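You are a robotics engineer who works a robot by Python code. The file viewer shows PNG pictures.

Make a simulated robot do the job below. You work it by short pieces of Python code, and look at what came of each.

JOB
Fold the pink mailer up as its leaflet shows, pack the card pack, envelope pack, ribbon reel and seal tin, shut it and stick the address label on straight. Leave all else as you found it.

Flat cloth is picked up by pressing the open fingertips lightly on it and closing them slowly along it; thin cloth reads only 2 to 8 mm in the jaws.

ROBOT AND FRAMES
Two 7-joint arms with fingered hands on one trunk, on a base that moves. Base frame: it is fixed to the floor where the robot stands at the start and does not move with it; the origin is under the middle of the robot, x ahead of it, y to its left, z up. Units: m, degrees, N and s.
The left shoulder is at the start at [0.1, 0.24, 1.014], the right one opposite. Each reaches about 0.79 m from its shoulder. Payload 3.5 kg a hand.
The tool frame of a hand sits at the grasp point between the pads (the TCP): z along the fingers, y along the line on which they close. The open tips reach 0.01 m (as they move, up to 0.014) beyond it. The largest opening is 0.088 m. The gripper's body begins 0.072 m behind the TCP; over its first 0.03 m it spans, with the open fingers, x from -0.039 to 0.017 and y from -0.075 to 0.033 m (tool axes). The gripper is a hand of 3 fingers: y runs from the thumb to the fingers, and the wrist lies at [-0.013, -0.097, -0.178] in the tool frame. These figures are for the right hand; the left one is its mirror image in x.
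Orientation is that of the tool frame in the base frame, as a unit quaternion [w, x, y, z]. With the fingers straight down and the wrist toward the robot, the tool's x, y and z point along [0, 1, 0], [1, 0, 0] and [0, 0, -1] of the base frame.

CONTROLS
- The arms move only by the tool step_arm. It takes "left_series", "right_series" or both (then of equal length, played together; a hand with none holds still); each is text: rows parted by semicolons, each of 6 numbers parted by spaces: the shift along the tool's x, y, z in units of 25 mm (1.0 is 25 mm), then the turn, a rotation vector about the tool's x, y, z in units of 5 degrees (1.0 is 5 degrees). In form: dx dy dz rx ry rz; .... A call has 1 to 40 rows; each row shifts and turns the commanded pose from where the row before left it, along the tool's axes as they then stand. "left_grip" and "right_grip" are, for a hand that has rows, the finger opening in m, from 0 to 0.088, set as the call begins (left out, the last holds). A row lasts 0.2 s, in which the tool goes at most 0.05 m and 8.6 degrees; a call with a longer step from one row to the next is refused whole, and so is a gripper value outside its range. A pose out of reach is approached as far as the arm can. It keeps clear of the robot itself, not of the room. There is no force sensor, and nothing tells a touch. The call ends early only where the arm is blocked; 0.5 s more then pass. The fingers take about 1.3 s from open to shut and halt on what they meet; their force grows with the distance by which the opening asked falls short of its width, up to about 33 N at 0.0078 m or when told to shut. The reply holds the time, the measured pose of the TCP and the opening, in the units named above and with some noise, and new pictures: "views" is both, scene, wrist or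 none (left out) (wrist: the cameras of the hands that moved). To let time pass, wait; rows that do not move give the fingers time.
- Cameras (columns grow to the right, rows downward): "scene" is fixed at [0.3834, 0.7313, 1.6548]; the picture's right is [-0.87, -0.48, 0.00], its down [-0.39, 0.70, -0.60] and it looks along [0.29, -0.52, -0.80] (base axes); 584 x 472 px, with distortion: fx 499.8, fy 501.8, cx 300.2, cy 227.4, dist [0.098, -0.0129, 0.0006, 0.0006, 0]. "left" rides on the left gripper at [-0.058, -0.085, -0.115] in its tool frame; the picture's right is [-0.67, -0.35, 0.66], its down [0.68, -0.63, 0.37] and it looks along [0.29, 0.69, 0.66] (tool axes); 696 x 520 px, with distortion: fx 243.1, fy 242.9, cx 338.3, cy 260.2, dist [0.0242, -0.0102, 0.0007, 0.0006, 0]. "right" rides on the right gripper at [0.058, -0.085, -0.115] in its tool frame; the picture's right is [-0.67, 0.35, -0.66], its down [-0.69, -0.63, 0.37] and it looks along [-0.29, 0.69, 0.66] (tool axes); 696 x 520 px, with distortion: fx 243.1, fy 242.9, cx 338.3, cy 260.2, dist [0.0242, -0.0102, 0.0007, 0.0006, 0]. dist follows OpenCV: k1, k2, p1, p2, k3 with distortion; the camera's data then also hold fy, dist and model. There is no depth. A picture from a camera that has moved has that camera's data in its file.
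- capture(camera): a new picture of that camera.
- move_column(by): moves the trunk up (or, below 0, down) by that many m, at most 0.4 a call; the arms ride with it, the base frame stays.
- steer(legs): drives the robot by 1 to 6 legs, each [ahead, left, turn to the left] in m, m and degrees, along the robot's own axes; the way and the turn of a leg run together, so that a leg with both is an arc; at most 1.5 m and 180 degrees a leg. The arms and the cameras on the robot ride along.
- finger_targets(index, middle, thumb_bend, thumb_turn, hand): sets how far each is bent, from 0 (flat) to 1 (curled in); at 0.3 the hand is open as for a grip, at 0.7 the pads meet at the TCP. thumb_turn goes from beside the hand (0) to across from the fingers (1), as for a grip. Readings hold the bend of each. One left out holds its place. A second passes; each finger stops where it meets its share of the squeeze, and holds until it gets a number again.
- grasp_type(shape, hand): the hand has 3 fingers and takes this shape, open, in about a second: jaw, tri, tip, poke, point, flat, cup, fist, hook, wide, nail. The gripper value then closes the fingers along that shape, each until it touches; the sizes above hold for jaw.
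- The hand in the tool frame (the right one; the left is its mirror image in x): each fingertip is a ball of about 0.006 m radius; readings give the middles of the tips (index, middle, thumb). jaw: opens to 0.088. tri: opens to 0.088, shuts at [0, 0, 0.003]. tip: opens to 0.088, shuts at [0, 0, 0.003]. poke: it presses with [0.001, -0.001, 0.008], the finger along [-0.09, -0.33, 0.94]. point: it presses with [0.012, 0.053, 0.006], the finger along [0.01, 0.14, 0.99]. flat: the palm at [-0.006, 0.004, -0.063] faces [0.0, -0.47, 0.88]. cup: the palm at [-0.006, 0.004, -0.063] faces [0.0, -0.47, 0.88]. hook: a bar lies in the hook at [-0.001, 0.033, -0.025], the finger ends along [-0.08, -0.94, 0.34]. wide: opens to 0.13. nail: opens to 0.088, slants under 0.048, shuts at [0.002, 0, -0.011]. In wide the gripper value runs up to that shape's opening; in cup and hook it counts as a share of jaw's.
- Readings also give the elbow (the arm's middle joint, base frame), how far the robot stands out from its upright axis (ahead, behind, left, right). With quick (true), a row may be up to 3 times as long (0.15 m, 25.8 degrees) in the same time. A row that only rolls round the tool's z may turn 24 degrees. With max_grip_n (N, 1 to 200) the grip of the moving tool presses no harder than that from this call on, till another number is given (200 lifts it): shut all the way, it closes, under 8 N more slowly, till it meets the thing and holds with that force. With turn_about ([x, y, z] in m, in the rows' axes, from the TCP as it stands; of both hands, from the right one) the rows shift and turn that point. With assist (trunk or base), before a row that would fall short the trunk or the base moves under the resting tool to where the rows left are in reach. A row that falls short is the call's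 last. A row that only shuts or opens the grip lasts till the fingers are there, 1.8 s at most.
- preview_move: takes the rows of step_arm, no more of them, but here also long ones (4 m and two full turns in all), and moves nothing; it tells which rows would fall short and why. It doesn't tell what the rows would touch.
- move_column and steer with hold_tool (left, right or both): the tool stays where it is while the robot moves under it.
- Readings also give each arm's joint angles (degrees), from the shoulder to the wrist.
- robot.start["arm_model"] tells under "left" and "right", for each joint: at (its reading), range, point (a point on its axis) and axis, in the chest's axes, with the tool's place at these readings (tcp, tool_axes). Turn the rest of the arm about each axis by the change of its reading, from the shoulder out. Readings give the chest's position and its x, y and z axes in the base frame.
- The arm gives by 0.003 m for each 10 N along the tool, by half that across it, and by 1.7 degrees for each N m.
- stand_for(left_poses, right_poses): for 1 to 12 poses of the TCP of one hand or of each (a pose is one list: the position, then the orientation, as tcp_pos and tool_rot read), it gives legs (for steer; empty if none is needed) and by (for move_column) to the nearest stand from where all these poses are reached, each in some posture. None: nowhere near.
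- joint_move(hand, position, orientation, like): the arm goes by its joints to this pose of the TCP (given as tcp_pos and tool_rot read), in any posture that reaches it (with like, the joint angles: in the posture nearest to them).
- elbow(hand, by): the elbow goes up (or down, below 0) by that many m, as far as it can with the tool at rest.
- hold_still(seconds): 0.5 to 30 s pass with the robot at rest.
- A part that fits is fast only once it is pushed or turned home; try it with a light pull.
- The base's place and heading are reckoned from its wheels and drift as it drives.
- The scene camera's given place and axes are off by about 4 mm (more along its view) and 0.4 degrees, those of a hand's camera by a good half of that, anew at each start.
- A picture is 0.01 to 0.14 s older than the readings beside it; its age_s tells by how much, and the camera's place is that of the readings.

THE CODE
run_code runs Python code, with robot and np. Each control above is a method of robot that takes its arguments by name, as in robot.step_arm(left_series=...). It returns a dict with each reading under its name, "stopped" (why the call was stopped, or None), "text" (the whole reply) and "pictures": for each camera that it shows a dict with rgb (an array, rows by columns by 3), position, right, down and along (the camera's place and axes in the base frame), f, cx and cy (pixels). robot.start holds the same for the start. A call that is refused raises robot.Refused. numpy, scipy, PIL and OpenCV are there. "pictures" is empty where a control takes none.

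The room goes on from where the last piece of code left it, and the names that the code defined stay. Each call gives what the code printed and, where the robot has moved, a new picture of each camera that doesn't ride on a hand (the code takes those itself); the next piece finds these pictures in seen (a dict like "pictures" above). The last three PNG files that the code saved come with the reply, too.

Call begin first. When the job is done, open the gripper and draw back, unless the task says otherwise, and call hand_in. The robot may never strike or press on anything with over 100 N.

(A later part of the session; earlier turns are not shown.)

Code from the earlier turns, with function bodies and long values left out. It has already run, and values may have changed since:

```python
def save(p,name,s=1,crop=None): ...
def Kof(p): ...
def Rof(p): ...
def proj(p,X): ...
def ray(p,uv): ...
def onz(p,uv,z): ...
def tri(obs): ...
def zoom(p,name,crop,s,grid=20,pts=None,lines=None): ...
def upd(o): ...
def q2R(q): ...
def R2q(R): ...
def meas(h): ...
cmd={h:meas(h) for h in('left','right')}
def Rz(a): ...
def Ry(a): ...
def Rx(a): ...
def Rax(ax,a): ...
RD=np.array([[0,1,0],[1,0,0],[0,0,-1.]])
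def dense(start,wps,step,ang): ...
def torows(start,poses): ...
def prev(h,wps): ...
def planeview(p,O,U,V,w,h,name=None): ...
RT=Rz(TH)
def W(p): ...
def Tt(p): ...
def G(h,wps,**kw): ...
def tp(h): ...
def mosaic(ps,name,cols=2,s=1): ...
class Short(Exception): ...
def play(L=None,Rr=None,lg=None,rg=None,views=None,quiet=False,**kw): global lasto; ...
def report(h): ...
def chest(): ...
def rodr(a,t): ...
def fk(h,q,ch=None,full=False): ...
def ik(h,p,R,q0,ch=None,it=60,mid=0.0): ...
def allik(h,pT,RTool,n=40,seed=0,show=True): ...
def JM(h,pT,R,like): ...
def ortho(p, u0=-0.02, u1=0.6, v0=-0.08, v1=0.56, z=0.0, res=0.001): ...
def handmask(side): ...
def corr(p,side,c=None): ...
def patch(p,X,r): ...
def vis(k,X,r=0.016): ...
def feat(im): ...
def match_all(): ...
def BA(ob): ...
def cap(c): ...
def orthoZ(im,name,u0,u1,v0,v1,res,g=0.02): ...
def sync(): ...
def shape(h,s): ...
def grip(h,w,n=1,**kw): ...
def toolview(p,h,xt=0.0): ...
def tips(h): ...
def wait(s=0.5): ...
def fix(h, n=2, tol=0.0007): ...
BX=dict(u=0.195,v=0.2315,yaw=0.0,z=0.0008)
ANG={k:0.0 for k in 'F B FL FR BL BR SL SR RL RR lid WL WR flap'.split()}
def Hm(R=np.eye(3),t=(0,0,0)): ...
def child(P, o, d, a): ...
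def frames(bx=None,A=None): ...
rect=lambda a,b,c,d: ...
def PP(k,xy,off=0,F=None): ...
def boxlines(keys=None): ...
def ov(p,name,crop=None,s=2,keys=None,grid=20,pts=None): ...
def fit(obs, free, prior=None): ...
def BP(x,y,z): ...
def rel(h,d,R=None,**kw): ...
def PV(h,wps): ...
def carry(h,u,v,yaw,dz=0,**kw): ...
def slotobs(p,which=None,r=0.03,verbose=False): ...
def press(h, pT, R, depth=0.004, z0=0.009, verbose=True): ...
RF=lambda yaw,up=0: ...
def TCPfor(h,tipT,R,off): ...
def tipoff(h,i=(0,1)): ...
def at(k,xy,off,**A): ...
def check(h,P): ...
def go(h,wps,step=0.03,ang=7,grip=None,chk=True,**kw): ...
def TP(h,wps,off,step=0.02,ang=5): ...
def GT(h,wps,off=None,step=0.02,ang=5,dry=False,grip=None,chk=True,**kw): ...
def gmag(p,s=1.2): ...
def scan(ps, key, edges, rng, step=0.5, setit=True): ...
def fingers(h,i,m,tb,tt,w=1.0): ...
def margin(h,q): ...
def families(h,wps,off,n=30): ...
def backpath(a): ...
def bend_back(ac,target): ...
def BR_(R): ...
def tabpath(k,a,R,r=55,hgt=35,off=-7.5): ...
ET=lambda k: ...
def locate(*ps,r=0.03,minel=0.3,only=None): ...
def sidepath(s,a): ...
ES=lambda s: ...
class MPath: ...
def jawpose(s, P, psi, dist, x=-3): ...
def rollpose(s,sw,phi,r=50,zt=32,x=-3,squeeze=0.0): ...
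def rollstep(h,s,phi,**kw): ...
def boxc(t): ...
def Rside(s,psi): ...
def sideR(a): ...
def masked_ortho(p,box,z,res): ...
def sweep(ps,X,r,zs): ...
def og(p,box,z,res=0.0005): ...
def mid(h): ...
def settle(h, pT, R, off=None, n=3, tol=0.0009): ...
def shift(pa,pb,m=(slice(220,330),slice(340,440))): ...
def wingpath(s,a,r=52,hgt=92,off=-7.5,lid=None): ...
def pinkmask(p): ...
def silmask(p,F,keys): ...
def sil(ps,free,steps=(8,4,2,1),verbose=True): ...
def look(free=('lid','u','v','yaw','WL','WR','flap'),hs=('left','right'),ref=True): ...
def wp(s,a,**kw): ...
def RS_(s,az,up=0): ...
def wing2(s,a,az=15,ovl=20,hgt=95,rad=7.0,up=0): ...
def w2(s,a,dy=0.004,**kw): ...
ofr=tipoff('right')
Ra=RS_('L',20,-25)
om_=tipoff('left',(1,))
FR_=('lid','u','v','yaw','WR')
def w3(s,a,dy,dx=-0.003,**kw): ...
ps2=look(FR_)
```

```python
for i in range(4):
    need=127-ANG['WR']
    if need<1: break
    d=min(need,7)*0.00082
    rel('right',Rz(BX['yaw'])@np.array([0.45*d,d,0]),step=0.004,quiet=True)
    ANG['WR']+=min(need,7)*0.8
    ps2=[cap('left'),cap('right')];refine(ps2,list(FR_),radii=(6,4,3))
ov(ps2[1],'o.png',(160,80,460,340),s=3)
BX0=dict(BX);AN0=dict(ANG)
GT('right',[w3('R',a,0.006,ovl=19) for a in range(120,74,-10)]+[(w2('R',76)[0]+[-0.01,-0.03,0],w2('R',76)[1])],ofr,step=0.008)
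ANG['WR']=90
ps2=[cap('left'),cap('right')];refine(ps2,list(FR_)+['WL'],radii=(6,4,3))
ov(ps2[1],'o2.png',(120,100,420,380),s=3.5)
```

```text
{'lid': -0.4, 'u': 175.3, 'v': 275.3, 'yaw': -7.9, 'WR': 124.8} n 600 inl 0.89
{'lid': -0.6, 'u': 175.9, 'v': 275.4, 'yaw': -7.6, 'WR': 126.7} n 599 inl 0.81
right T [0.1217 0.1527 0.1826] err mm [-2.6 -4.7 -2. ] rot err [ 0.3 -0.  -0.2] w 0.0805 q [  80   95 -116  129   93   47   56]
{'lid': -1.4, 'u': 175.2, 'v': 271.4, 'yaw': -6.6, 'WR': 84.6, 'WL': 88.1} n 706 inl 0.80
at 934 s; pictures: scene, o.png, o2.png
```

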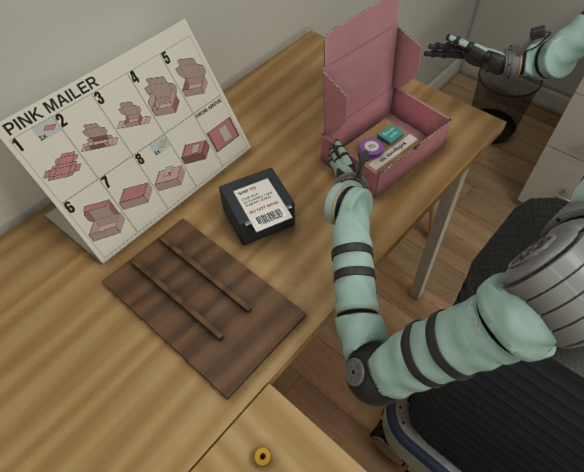

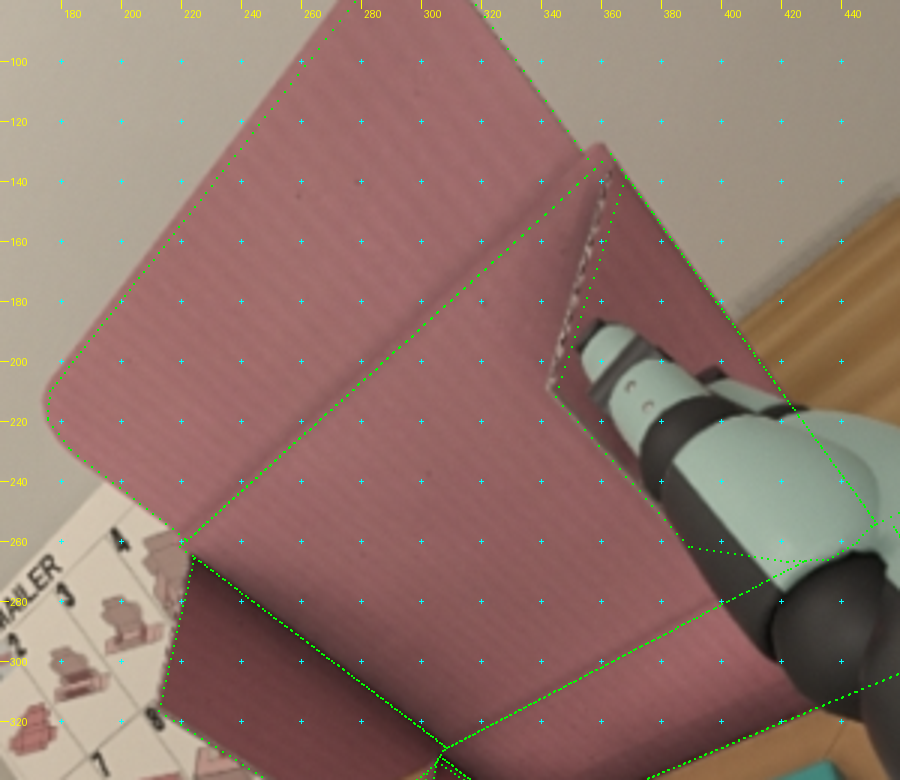

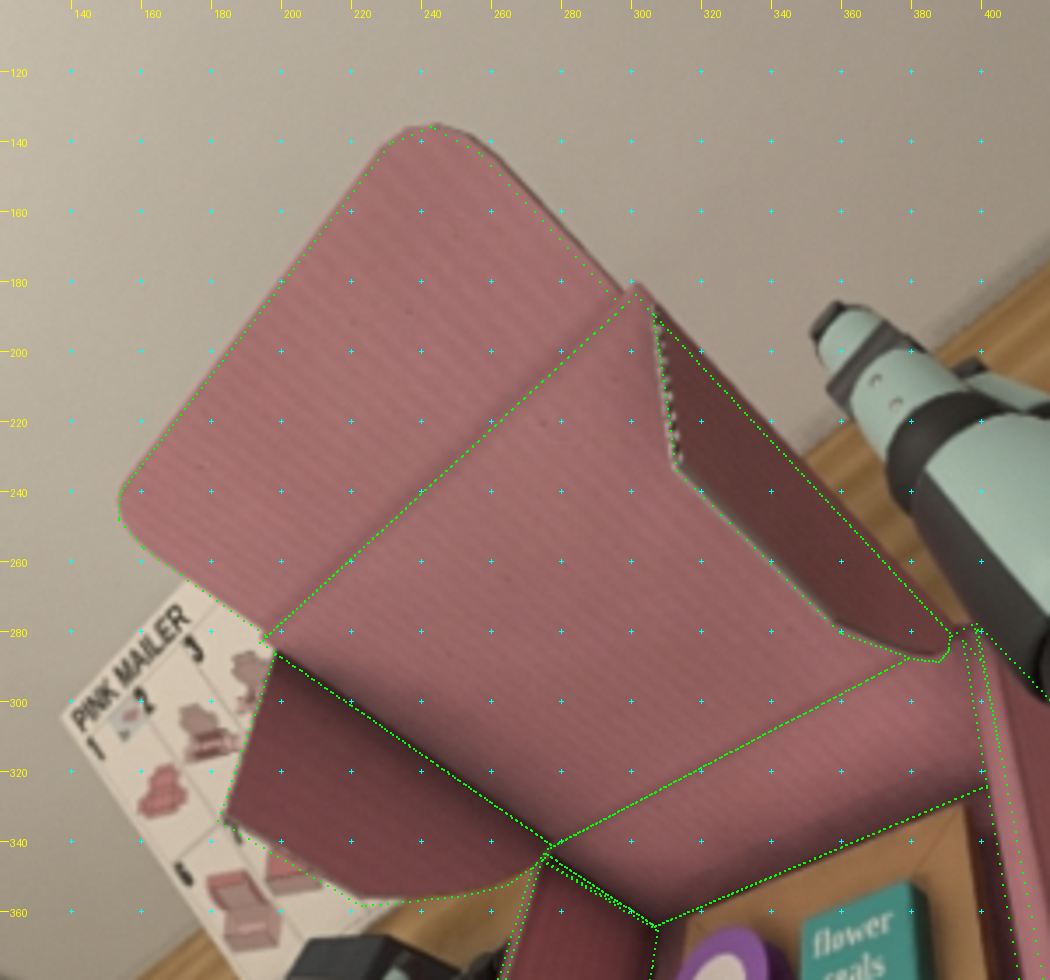

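```python
GT('right',[w3('R',a,0.008,ovl=19) for a in (76,90,100,110,120,127,134)],ofr,step=0.007)
ANG['WR']=124
ps2=look(FR_)
for i in range(3):
    need=131-ANG['WR']
    if need<1: break
    d=min(need,6)*0.00082
    rel('right',Rz(BX['yaw'])@np.array([0.55*d,d,0]),step=0.004,quiet=True)
    ANG['WR']+=min(need,6)*0.8
    ps2=[cap('left'),cap('right')];refine(ps2,list(FR_),radii=(6,4,3))
ov(ps2[1],'o.png',(160,80,460,340),s=3)
cmax=cmd['right']
BX0=dict(BX);AN0=dict(ANG)
GT('right',[w3('R',a,0.006,ovl=19) for a in range(120,74,-10)]+[(w2('R',76)[0]+[-0.01,-0.03,0],w2('R',76)[1])],ofr,step=0.008)
ANG['WR']=90
ps2=[cap('left'),cap('right')];refine(ps2,list(FR_)+['WL'],radii=(6,4,3))
ov(ps2[1],'o2.png',(120,100,420,380),s=3.5)
```

```text
right T [0.1411 0.2312 0.1833] err mm [-0.4 -4.8 -1. ] rot err [ 0.3 -0.2 -0.5] w 0.0805 q [  87   82 -118  132  113   56   36]
sil {'lid': -0.4, 'u': 178.2, 'v': 271.4, 'yaw': -5.0, 'WR': 128}
{'lid': -0.4, 'u': 178.1, 'v': 271.3, 'yaw': -5.0, 'WR': 128.2} n 597 inl 0.85
{'lid': -1.0, 'u': 178.3, 'v': 270.8, 'yaw': -4.6, 'WR': 129.4} n 599 inl 0.87
{'lid': -0.9, 'u': 178.9, 'v': 271.1, 'yaw': -4.3, 'WR': 131.5} n 595 inl 0.86
right T [0.135  0.1469 0.1859] err mm [ 1.8 -3.9  1.1] rot err [0.2 0.2 0. ] w 0.0805 q [  85   95 -119  124   85   44   68]
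{'lid': -2.2, 'u': 180.1, 'v': 267.1, 'yaw': -2.8, 'WR': 94.4, 'WL': 88.2} n 704 inl 0.81
at 943 s; pictures: scene, o.png, o2.png
```

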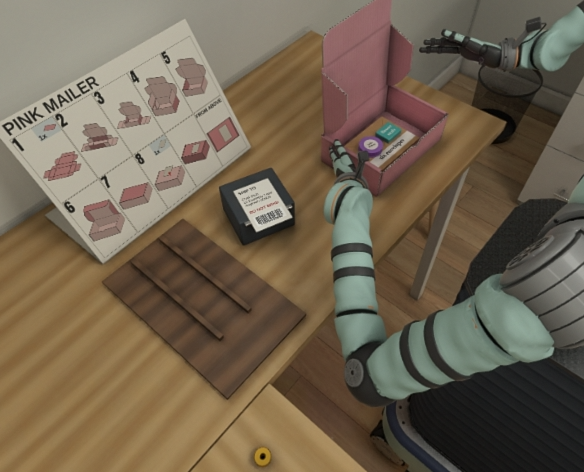

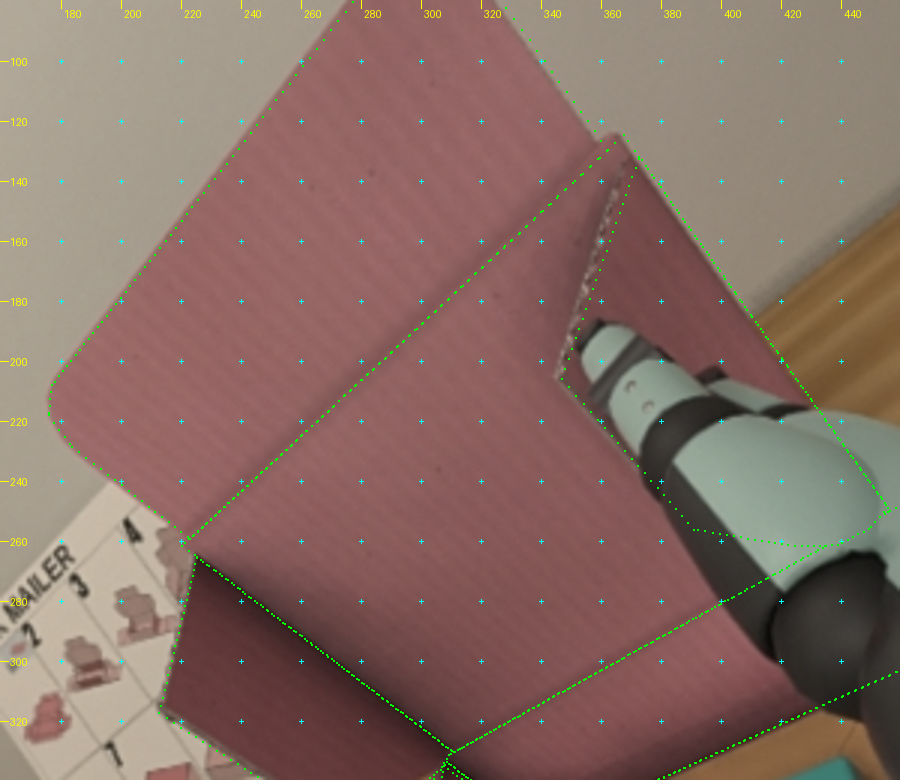

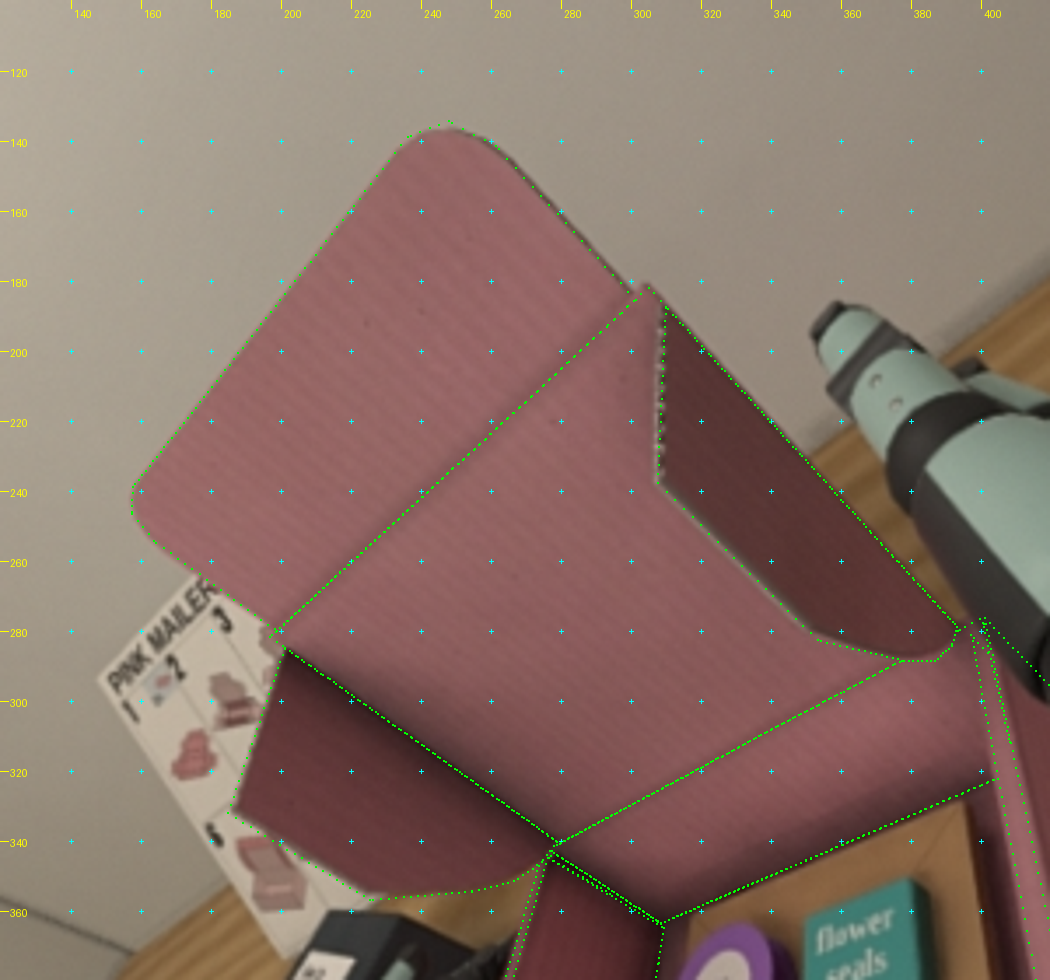

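```python
rel('left',Rz(BX['yaw'])@np.array([-0.01,0.025,0.0]),step=0.01,quiet=True)
def flap2(a,lid=None,y=0,dn=20,ovl=20,rad=7.0,az=0,r=None):
    A={'flap':a}
    if lid is not None: A['lid']=lid
    R=RF(BX['yaw']+az,-dn);Q=Rz(BX['yaw'])@Ry(dn);d=Q[:,0];n=Q[:,2]
    th=(ANG['lid'] if lid is None else lid)+ANG['B']-90
    if a+th<90-dn and r is None: return (at('flap',(69,y),0,**A)+d*ovl/1000+n*rad/1000,R)
    return (at('flap',(69-ovl if r is None else r,y),-rad,**A),R)
for a,l in ((0,None),(40,None),(74,None),(76,None),(105,None),(105,30),(105,66),(104,72)):
    p,R=flap2(a,l,y=40); print(a,l,boxc(p),'tip edge',boxc(at('flap',(69,0),0,flap=a,lid=ANG['lid'] if l is None else l)),'wrist',np.round(p+R@(np.array([-0.013,-0.097,-0.178])-ofr),3))
p,R=flap2(0,y=40)
print(boxc(tips('right')))
GT('right',[(p+[-0.17,-0.16,0.0],RS_('R',15,-15)),(p+[-0.13,-0.04,0.05],R),(p+[0,0,0.025],R)]+[flap2(a,y=40) for a in range(0,106,15)]+[flap2(105,l,y=40) for l in range(0,73,12)],ofr,dry=True)
for az in (-90,-80):
    Rb_=RF(BX['yaw']+az,-30)
    fam=families('left',[(BP(100,160,60),Rb_),(BP(93,60,45),Rb_)],om_)
    GT('left',[(BP(40,160,130),Rb_),(BP(105,150,70),Rb_),(BP(95,60,45),Rb_)],om_,dry=True)
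```

```text
0 None [123.2  40.  298.7] tip edge [102.   -0.  298.9] wrist [0.106 0.298 0.437]
40 None [ 77.6  40.  286.3] tip edge [ 56.4   0.  286.6] wrist [0.06  0.3   0.424]
74 None [ 52.9  40.  254.5] tip edge [ 31.7   0.  254.7] wrist [0.036 0.302 0.393]
76 None [ 52.   40.  252.6] tip edge [ 30.8   0.  252.5] wrist [0.035 0.302 0.391]
105 None [ 46.7  40.  228.4] tip edge [ 28.2   0.  218. ] wrist [0.029 0.302 0.366]
105 30 [-29.1  40.  185.6] tip edge [-39.1   0.  167. ] wrist [-0.046  0.306  0.324]
105 66 [-72.3  40.   98.8] tip edge [-69.5  -0.   77.7] wrist [-0.089  0.308  0.237]
104 72 [-74.7  40.   82.6] tip edge [-70.   -0.   61.9] wrist [-0.092  0.308  0.221]
[[  33.2 -161.   183.7]
 [  41.2 -161.3  163.8]
 [   2.1 -170.2  214.3]]
right hand would fall short: row 14, 15, 16, 17, 18, 19, 20, 21, 22, 23, 24, 25, 26, 27, 28 (row 14: joint 2 at its end (1 is at the shoulder); short by 0.019 m and 0.0 degrees; another posture of the arm reaches the last pose; with assist the robot looks for a place from which the rows are in reach)
right fingertips at the last pose, as now bent (base frame): [[0.574, -0.047, 0.909], [0.58, -0.068, 0.907], [0.546, -0.015, 0.923]]
NOT ok
31 [ 80  31 -76  39 -79  80  76] [ 82  19 -76  34 -80  74  85] min|q6| 74 elbow [0.03 0.68 0.29] [0.04 0.62 0.28]
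31 [  92   30 -113   38  -37   71   68] [  92   18 -113   34  -36   65   78] min|q6| 65 elbow [0.04 0.67 0.33] [0.04 0.61 0.32]
31 [ 74  28 -52  38 127 -90 -51] [ 77  16 -55  33 122 -82 -49] min|q6| 81 elbow [0.03 0.68 0.27] [0.03 0.62 0.26]
31 [  72   26  -45   38 -114   93   75] [  75   14  -45   33 -116   86   83] min|q6| 85 elbow [0.02 0.68 0.26] [0.03 0.61 0.25]
31 [  68   19  -18   38  101 -105  -46] [ 71   9 -22  33  94 -95 -45] min|q6| 94 elbow [0.02 0.65 0.23] [0.02 0.6  0.24]
24 [  67   10    8   38   80 -116  -46] [  70    1    4   33   73 -103  -46] min|q6| 103 elbow [0.01 0.62 0.22] [0.01 0.57 0.23]
ok
50 [ 77  39 -75  57 -81  67  99] [ 80  28 -77  54 -85  61 111] min|q6| 60 elbow [0.02 0.73 0.29] [0.03 0.67 0.28]
45 [ 68  34 -51  57 118 -80 -36] [ 71  23 -55  54 111 -73 -30] min|q6| 73 elbow [0.01 0.72 0.25] [0.02 0.66 0.24]
40 [  65   31  -42   57 -118   86   96] [  67   20  -44   54 -123   81  106] min|q6| 80 elbow [0.   0.71 0.23] [0.01 0.65 0.22]
35 [  94   39 -111   57  -38   53   88] [  95   26 -112   54  -38   46   99] min|q6| 45 elbow [0.03 0.71 0.36] [0.04 0.64 0.35]
34 [  59   21  -19   56   97 -102  -30] [ 62  12 -24  53  89 -93 -27] min|q6| 93 elbow [-0.01  0.68  0.2 ] [-0.    0.63  0.19]
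10 [  63   -5   37   57   56 -128  -38] [  63  -13   29   53   48 -114  -38] min|q6| 113 elbow [-0.01  0.57  0.19] [-0.03  0.53  0.19]
ok
at 944 s; pictures: scene
```

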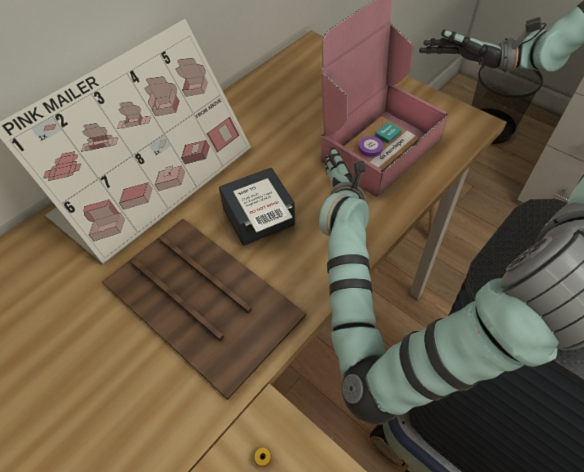

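```python
of=tipoff('left');omr=tipoff('right',(1,))
for az in (-15,-25):
    print('az',az)
    path=[flap2(a,y=-30,az=az) for a in range(0,106,15)]+[flap2(105,l,y=-30,az=az) for l in range(0,73,12)]
    fam=families('left',path,of)
    p,R=path[0]
    GT('left',[(BP(-40,170,150),Ra),(BP(-40,120,270),R),(p+[-0.05,0,0.03],R),(p+[0,0,0.025],R)]+path,of,dry=True)
for az in (90,80):
    Rb_=RF(BX['yaw']+az,-30)
    fam=families('right',[(BP(100,-160,60),Rb_),(BP(93,-60,45),Rb_)],omr)
    GT('right',[(BP(40,-180,150),Rb_),(BP(105,-150,70),Rb_),(BP(95,-60,45),Rb_)],omr,dry=True)
```

```text
az -15
28 [  88    7  -44   77   67 -109   86] [  61    7  -75  109   51 -122  123] min|q6| 109 elbow [0.03 0.56 0.31] [-0.02  0.59  0.17]
5 [  77  -12  -18   76   43 -119   70] [  34   -5  -59  109   25 -119   90] min|q6| 119 elbow [-0.01  0.49  0.25] [-0.13  0.57  0.08]
2 [ 110   20  -78   77 -141   82 -133] [ 113    4 -110  109 -162   85  -73] min|q6| 81 elbow [0.03 0.58 0.43] [0.02 0.5  0.41]
ok
az -25
27 [ 89  14 -47  79  72 -98  74] [  63   14  -76  114   48 -108  110] min|q6| 98 elbow [0.04 0.59 0.32] [-0.01  0.63  0.18]
13 [  76   -5  -20   78   53 -114   61] [  37    2  -58  113   32 -111   80] min|q6| 111 elbow [0.   0.52 0.25] [-0.11  0.6   0.09]
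2 [ 73 -21  -1  78 135 116 147] [ 18 -12 -48 112 129 104 167] min|q6| 104 elbow [-0.04  0.46  0.23] [-0.21  0.54  0.06]
ok
12 [  76   31   89   14    8 -121  -77] [  79    5   93   49    9 -131  -75] min|q6| 121 elbow [0.01 0.04 0.29] [0.03 0.18 0.25]
12 [  78   44 -105   14  -52  102   36] [  83   51 -102   48  -48   73   63] min|q6| 73 elbow [0.01 0.03 0.29] [0.   0.01 0.33]
11 [ 75  44 -75  14 -82 105  38] [ 70  51 -70  48 -81  83  69] min|q6| 83 elbow [0.01 0.03 0.29] [-0.01 -0.    0.29]
11 [ 75  31  74  14 120 122  21] [ 69   6  67  48 113 140  13] min|q6| 122 elbow [0.01 0.04 0.28] [0.01 0.16 0.22]
11 [ 78  31 105  14  90 119  20] [ 83   5 103  48  86 126   9] min|q6| 118 elbow [0.01 0.04 0.29] [0.03 0.18 0.27]
11 [  70   41  -27   14  122 -113  -70] [  58   40  -28   48  120 -103  -50] min|q6| 103 elbow [0.01 0.03 0.28] [-0.02  0.02  0.23]
ok
45 [ 73  61 -84  48 -62  79  65] [ 74  59 -84  64 -64  63  86] min|q6| 63 elbow [-0.04 -0.04  0.32] [-0.03 -0.03  0.32]
45 [ 63  59 -58  47 -87  88  68] [ 61  55 -57  64 -90  76  89] min|q6| 75 elbow [-0.04 -0.05  0.28] [-0.04 -0.04  0.27]
44 [  52   42   -5   47  111 -115  -46] [  47   35   -9   63  105 -109  -34] min|q6| 108 elbow [-0.04 -0.01  0.22] [-0.05  0.02  0.18]
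36 [  55   52  -30   47  127 -101  -52] [ 52  48 -34  63 119 -90 -41] min|q6| 89 elbow [-0.05 -0.03  0.25] [-0.05 -0.02  0.22]
24 [  56   26   35   47   82 -138  -43] [  51   13   31   63   81 -138  -33] min|q6| 137 elbow [-0.02  0.05  0.2 ] [-0.03  0.11  0.15]
20 [  81   16  103   47    0 -130  -78] [  83   -2  103   64    0 -128  -79] min|q6| 127 elbow [0.03 0.12 0.27] [0.02 0.22 0.26]
ok
at 944 s; pictures: scene
```

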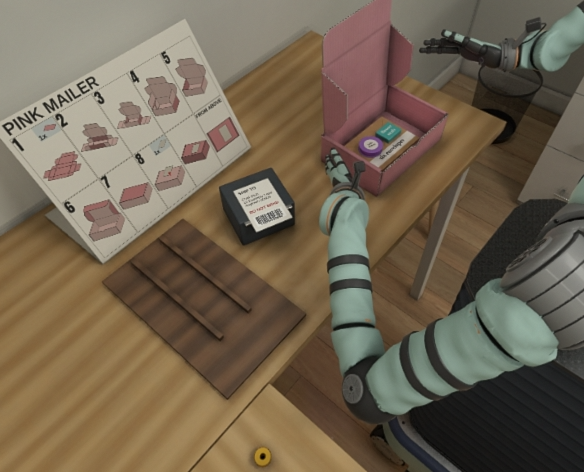

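```python
p,R=flap2(0,y=0,az=-10)
GT('left',[(BP(-45,175,110),Ra),(BP(-50,130,260),R),(p+[-0.12,0.03,0.045],R)],of,step=0.016,ang=4)
ps2=look(('lid','u','v','yaw','flap'))
p,R=flap2(0,y=0,az=-10)
GT('left',[(p+[-0.04,0,0.04],R),(p+[0,0,0.025],R)],of,step=0.012,quiet=True)
settle('left',p+[0,0,0.009],R,off=of,n=2)
ps2=look(('lid','u','v','yaw','flap'))
print(boxc(tips('left')), boxc(at('flap',(69,0),0)))
ov(ps2[0],'o.png',s=1.5);ov(ps2[1],'o2.png',s=1.5)
```

```text
left T [0.1041 0.3054 0.3111] err mm [-0.2 -4.3 -1.4] rot err [ 0.5 -0.1 -0.3] w 0.0002 q [ 100   23  -55  109  102 -133  131]
sil {'lid': -2.2, 'u': 181.1, 'v': 266.1, 'yaw': -2.4, 'flap': 1.1}
{'lid': -2.3, 'u': 180.8, 'v': 266.2, 'yaw': -2.5, 'flap': 1.5} n 759 inl 0.86
settled [ 0.  -0.2  1.6] [ 0.1 -0.5 -0.2]
sil {'lid': -2.3, 'u': 181.8, 'v': 266.2, 'yaw': -2.5, 'flap': 1.5}
{'lid': -2.4, 'u': 181.6, 'v': 266.1, 'yaw': -2.5, 'flap': 1.5} n 612 inl 0.84
[[117.7  -9.2 310.6]
 [128.3   8.9 307.8]
 [ 77.7 -25.9 322.6]] [101.1   0.  299. ]
at 956 s; pictures: scene, o.png, o2.png
```

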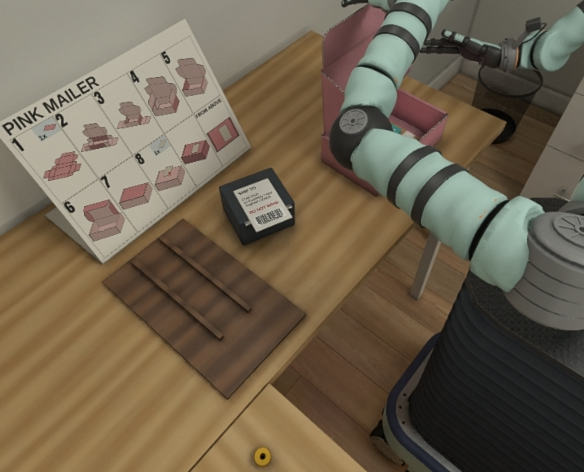

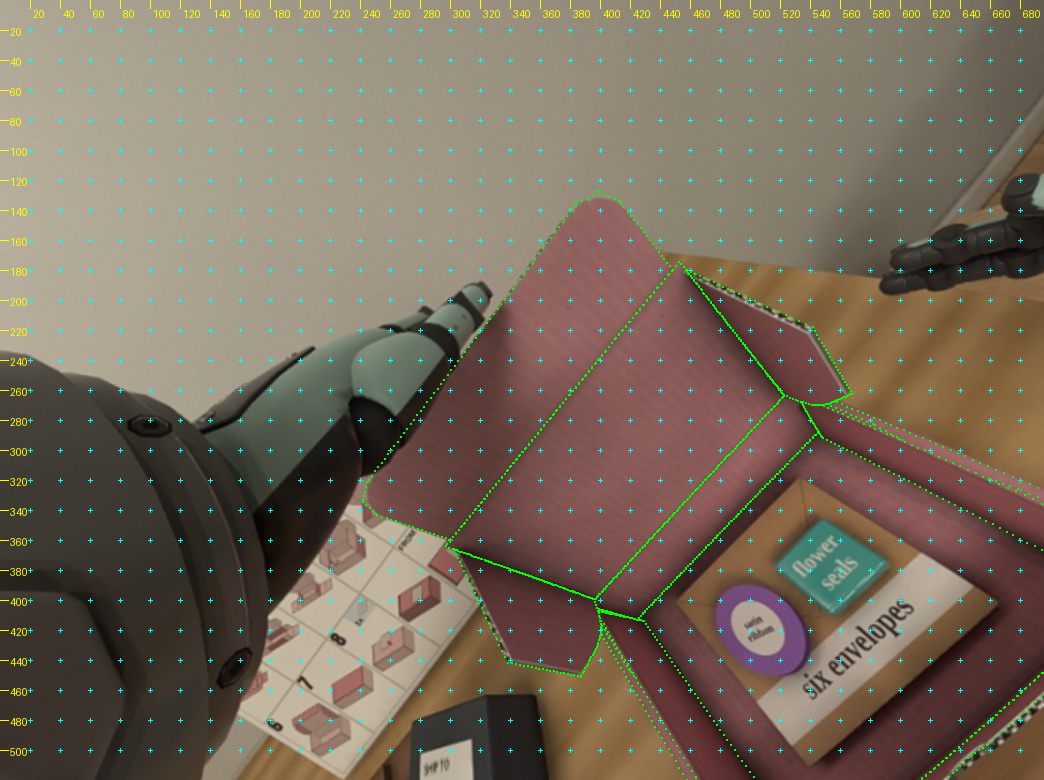

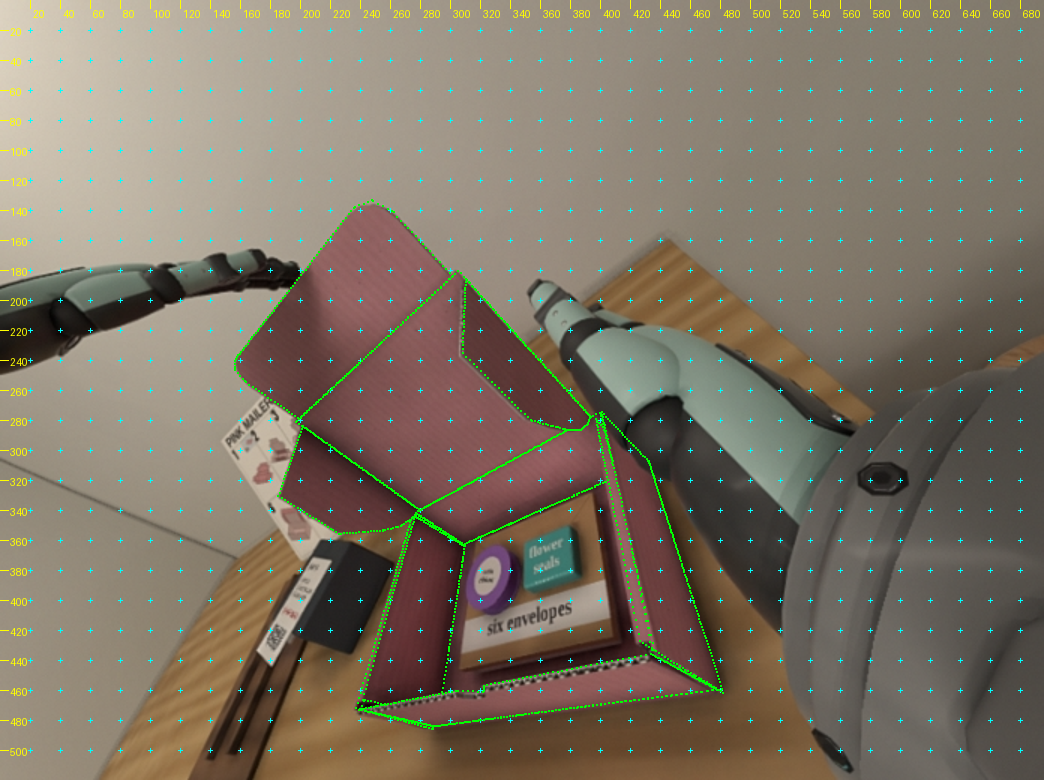

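```python
BX0=dict(BX);AN0=dict(ANG)
def f2(a,lid=None,d=(0,0,0),**kw):
    b,n=dict(BX),dict(ANG);BX.update(BX0);ANG.update(AN0);p,R=flap2(a,lid,**kw);BX.update(b);ANG.update(n);return p+np.array(d)+[0,0.004,0],R
GT('left',[f2(1,az=-10,d=(0,0,-0.002),ovl=22)]+[f2(a,az=-10,d=(0,0,-0.003-0.006*a/45),ovl=22) for a in range(5,46,5)],of,step=0.006)
ANG['flap']=25;ANG['lid']+=3
FF_=('lid','flap','u','v','yaw')
ps2=look(FF_)
print(boxc(tips('left')), boxc(at('flap',(69,0),0)))
ov(ps2[0],'o.png',s=1.5);ov(ps2[1],'o2.png',s=1.5)
```

```text
left T [0.1753 0.2815 0.2479] err mm [-2.8 -3.5  5.9] rot err [ 0.1 -1.4 -0.3] w 0.0002 q [  88   15  -54   94   76 -119  109]
sil {'lid': 12.6, 'flap': 13, 'u': 181.6, 'v': 266.1, 'yaw': -2.5}
{'lid': 13.0, 'flap': 11.7, 'u': 181.5, 'v': 265.9, 'yaw': -2.4} n 678 inl 0.85
[[ 67.8  -8.  282.4]
 [ 77.3   9.  279.6]
 [ 26.5 -26.1 293.7]] [ 29.5   0.  292.2]
at 961 s; pictures: scene, o.png, o2.png
```

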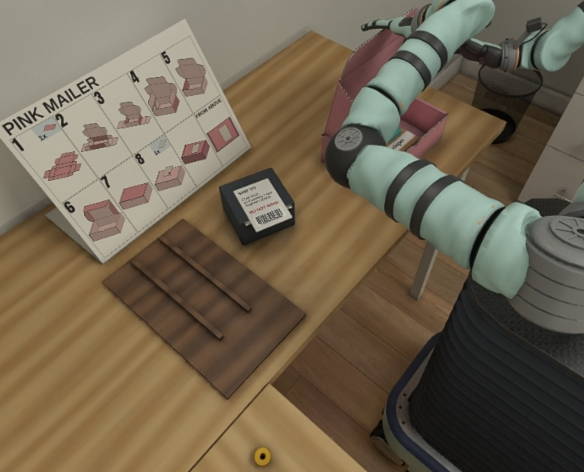

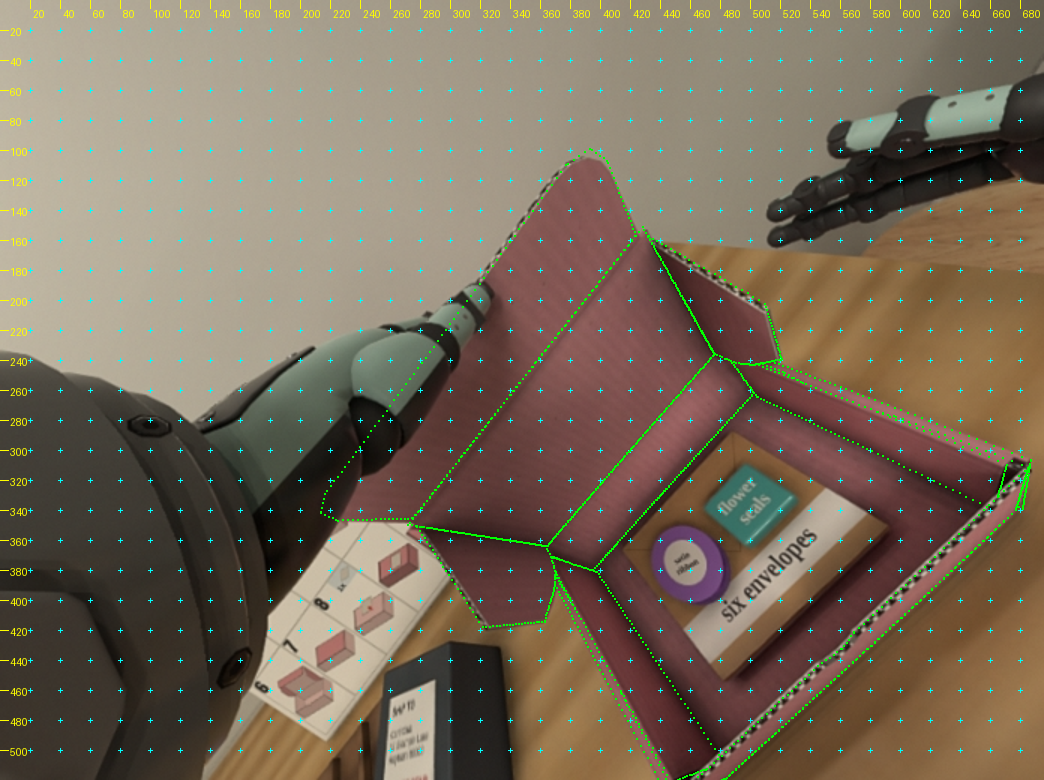

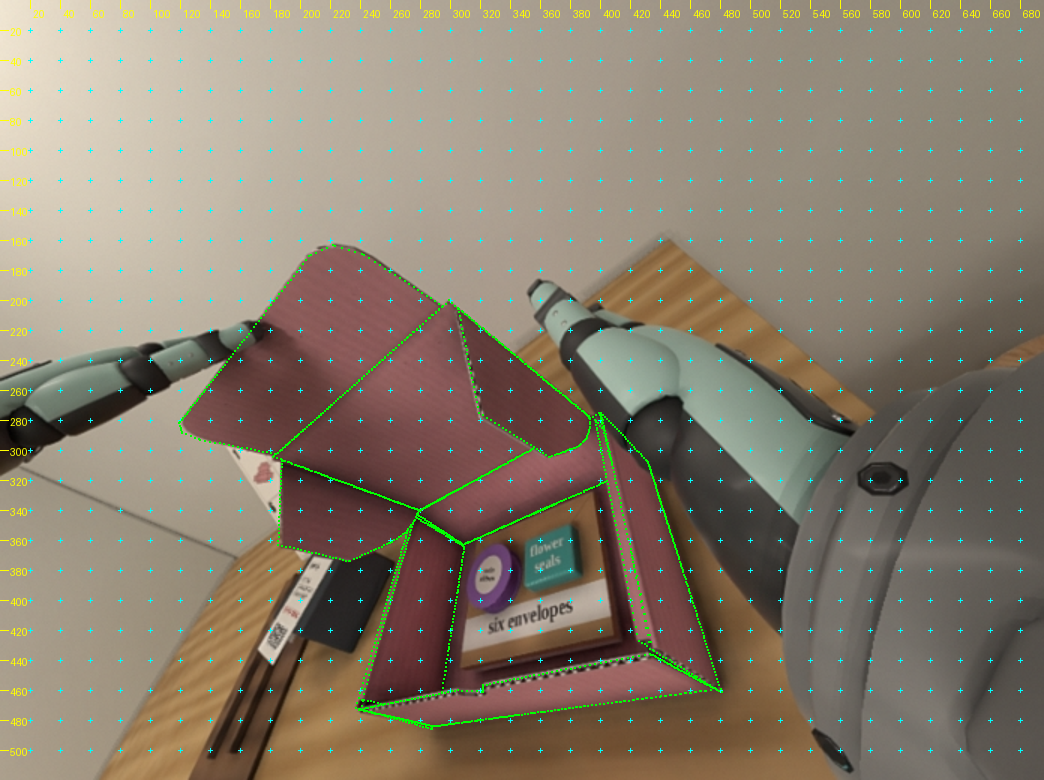

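```python
p,R=f2(1,az=-10,dn=12,d=(0,0,0.015))
GT('left',[f2(30,az=-10,d=(0,0,0.005)),f2(15,az=-10,d=(0,0,0.012)),(p,R)],of,step=0.01)
ANG.update(lid=-1,flap=2)
ps2=look(FF_)
BX0=dict(BX);AN0=dict(ANG)
def f3(a,dz,ovl=20):
    dn=np.interp(a,[0,20,35,70,90,105],[14,10,0,0,5,10])
    return f2(a,az=-10,dn=dn,d=(0,0,dz),ovl=ovl)
GT('left',[f3(ANG['flap'],0.004),f3(ANG['flap'],-0.002)]+[f3(a,-0.003-0.009*a/45) for a in range(5,46,5)],of,step=0.006,ang=3)
ANG['flap']=30;ANG['lid']+=3
ps2=look(FF_)
print(boxc(tips('left')), boxc(at('flap',(69,0),0)))
ov(ps2[0],'o.png',s=1.5);ov(ps2[1],'o2.png',s=1.5)
```

```text
left T [0.2284 0.2771 0.2735] err mm [-1.7 -4.7 -1. ] rot err [ 0.4 -0.1  0. ] w 0.0002 q [  90   15  -53   87   65 -108   99]
sil {'lid': 0, 'flap': 8, 'u': 180.5, 'v': 265.9, 'yaw': -2.0}
{'lid': 0.5, 'flap': 6.2, 'u': 180.9, 'v': 266.0, 'yaw': -2.1} n 598 inl 0.83
left T [0.1766 0.2788 0.2196] err mm [-2.5 -3.2  0.3] rot err [ 0.4 -1.2 -0.4] w 0.0808 q [  80   16  -63  105   47 -114  114]
sil {'lid': -2.5, 'flap': 62, 'u': 181.9, 'v': 267.0, 'yaw': -2.1}
{'lid': -2.7, 'flap': 62.4, 'u': 181.6, 'v': 267.1, 'yaw': -2.1} n 640 inl 0.84
[[ 50.3  -8.1 268.4]
 [ 63.3   7.3 271.2]
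 [ 10.7 -25.8 277.6]] [ 39.6   0.  267.6]
at 968 s; pictures: scene, o.png, o2.png
```

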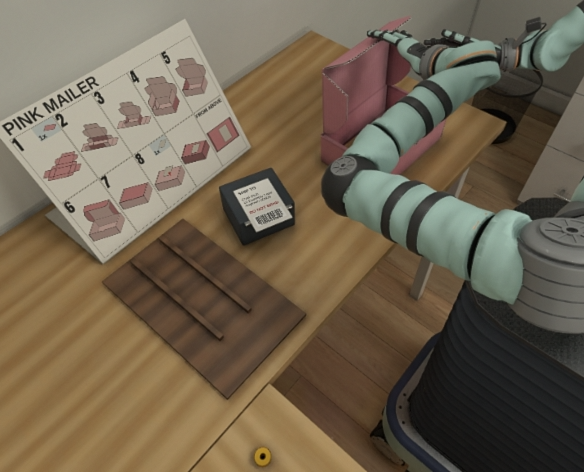

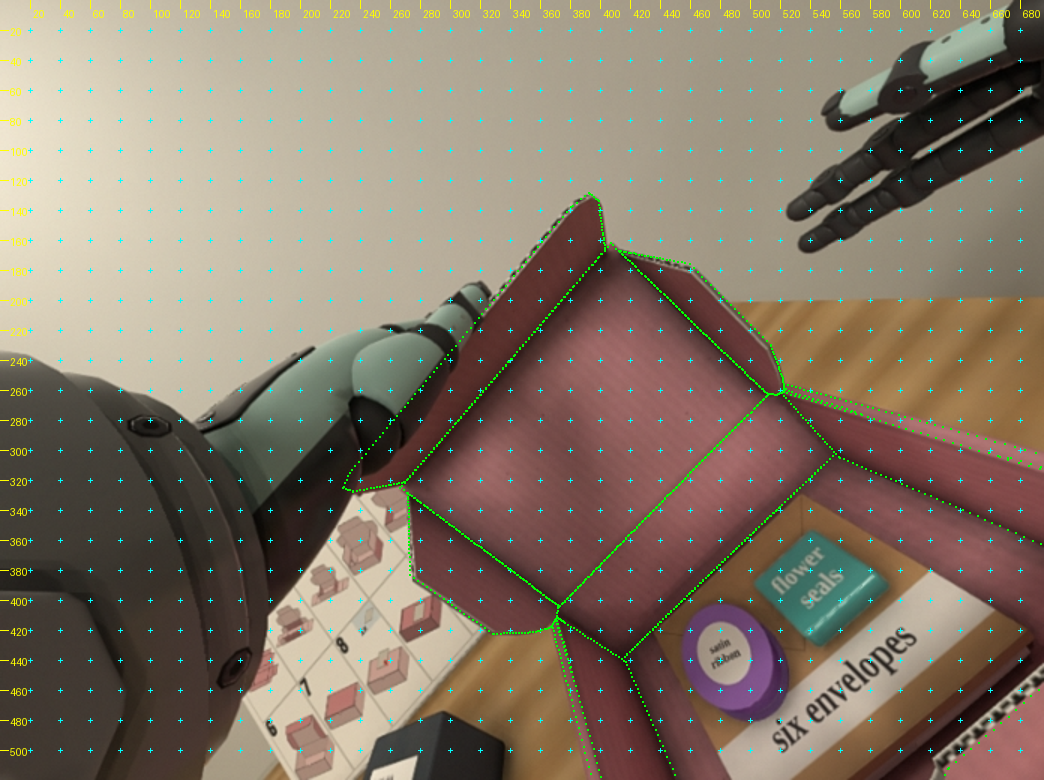

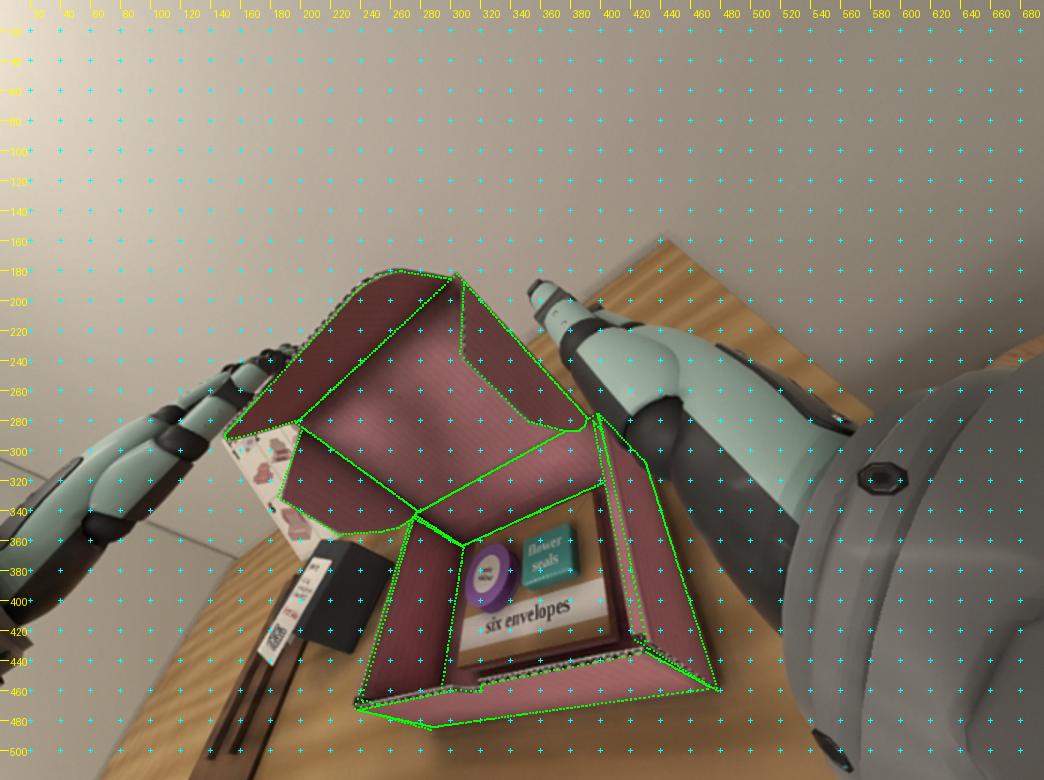

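```python
BX0=dict(BX);AN0=dict(ANG);AN0['lid']=-1.5
GT('left',[f3(a,-0.004,ovl=19) for a in range(65,96,5)],of,step=0.005,ang=3)
ANG['flap']=95
ps2=look(FF_)
print(boxc(tips('left')), boxc(at('flap',(69,0),0)))
ov(ps2[0],'o.png',s=1.5);ov(ps2[1],'o2.png',s=1.5)
```

```text
left T [0.1539 0.2824 0.1842] err mm [-2.  -2.8  0.6] rot err [ 0.1 -0.7 -0.5] w 0.0808 q [  75   14  -63  106   51 -118  115]
sil {'lid': -1.7, 'flap': 97, 'u': 181.6, 'v': 266.1, 'yaw': -2.1}
{'lid': -1.1, 'flap': 96.6, 'u': 181.4, 'v': 266.1, 'yaw': -2.1} n 681 inl 0.83
[[ 36.1  -7.2 232.7]
 [ 49.9  10.3 235.4]
 [ -5.2 -22.9 239.2]] [ 24.3   0.  227. ]
at 971 s; pictures: scene, o.png, o2.png
```

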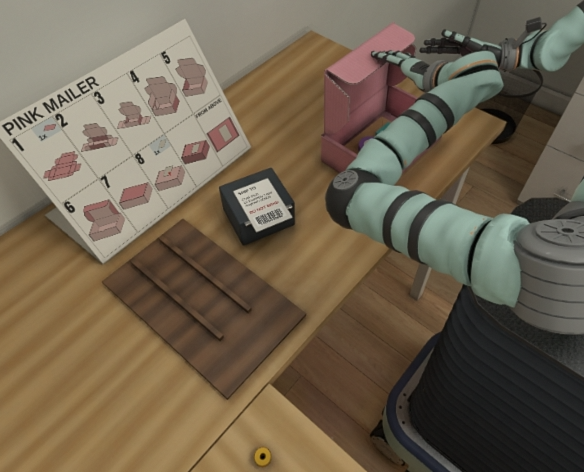

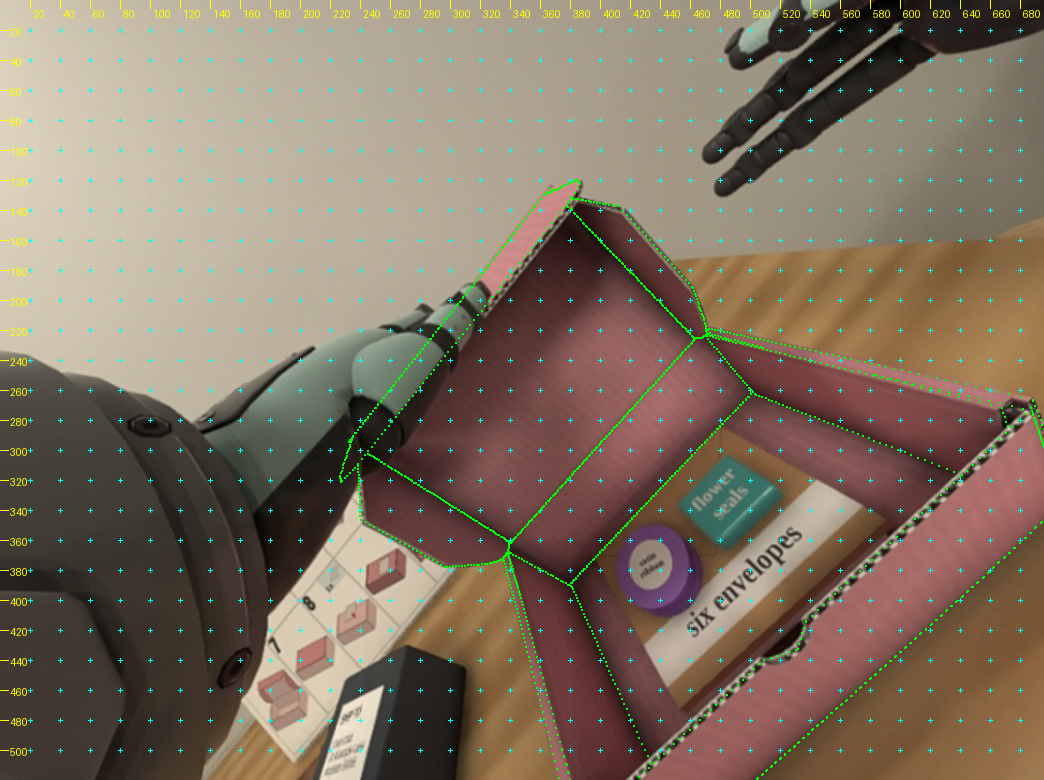

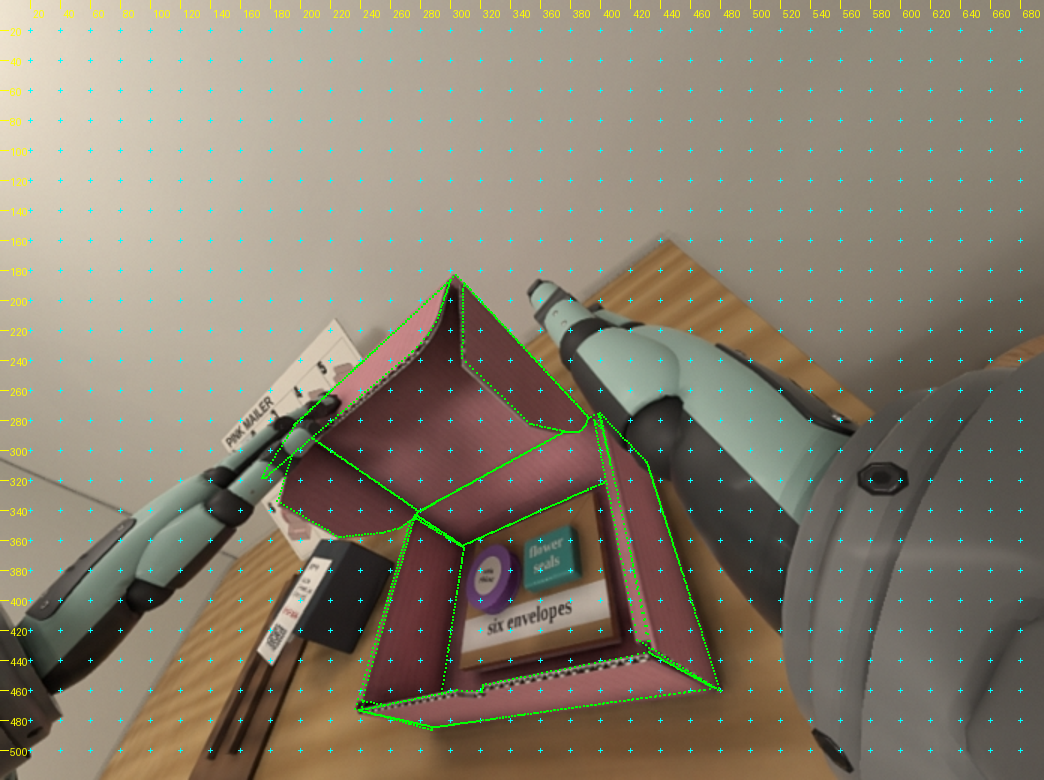

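```python
om_=tipoff('left',(1,))
def lidpose(lid,a,r=43,y=10,up=None,rad=6.5):
    up=np.interp(lid,[0,30,65],[-5,5,15]) if up is None else up
    return (at('flap',(r,y),-rad,flap=a,lid=lid),RF(BX['yaw']-10,up))
p_,R_=Tt(cmd['left'][0]),RT.T@cmd['left'][1]
print('now cmd tip',boxc(p_+R_@om_),'model',boxc(lidpose(ANG['lid'],ANG['flap'])[0]),'meas',boxc(tips('left')[1]))
print(boxc(at('flap',(43,10),0)),boxc(at('flap',(43,-10),0)))
path=[lidpose(l,97) for l in range(0,56,8)]+[lidpose(l,104) for l in (60,66,72,76)]
for p,R in path[::2]: print(boxc(p),np.round(p+R@(np.array([0.013,-0.097,-0.178])-om_),3))
GT('left',path,om_,dry=True)
for l in (55,60,63,66,69,72,75):
    print(l,[boxc(at('flap',(69,0),0,flap=a,lid=l))[[0,2]].tolist() for a in (90,100,104)])
for yw in (90,80):
    Rs=Rz(BX['yaw']+yw)@RD
    GT('right',[(BP(40,-200,170),Rs),(BP(120,-160,110),Rs),(BP(115,0,60),Rs),(BP(97,0,45),Rs)],np.zeros(3),dry=True)
```

```text
now cmd tip [ 52.4  13.9 233.9] model [ 49.9  10.  234.8] meas [ 49.9  10.3 235.4]
[ 50.2  10.  228.3] [ 50.2 -10.  228.3]
[ 46.9  10.  233.8] [-0.001  0.327  0.307]
[  4.7  10.  217.7] [-0.049  0.33   0.269]
[-31.4  10.  190.6] [-0.088  0.332  0.22 ]
[-58.6  10.  154.7] [-0.117  0.333  0.164]
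[-71.3  10.  104.8] [-0.13   0.334  0.093]
[-74.   10.   77.6] [-0.132  0.334  0.066]
ok
55 [[-81.8, 115.9], [-71.7, 109.4], [-67.4, 107.3]]
60 [[-84.7, 101.3], [-74.1, 95.7], [-69.6, 94.0]]
63 [[-85.8, 92.5], [-74.9, 87.5], [-70.3, 86.0]]
66 [[-86.5, 83.7], [-75.3, 79.2], [-70.6, 78.0]]
69 [[-86.7, 74.8], [-75.3, 70.9], [-70.5, 70.0]]
72 [[-86.4, 65.9], [-74.8, 62.7], [-70.0, 61.9]]
75 [[-85.6, 57.1], [-73.9, 54.4], [-69.1, 53.9]]
ok
ok
at 971 s; pictures: scene
```

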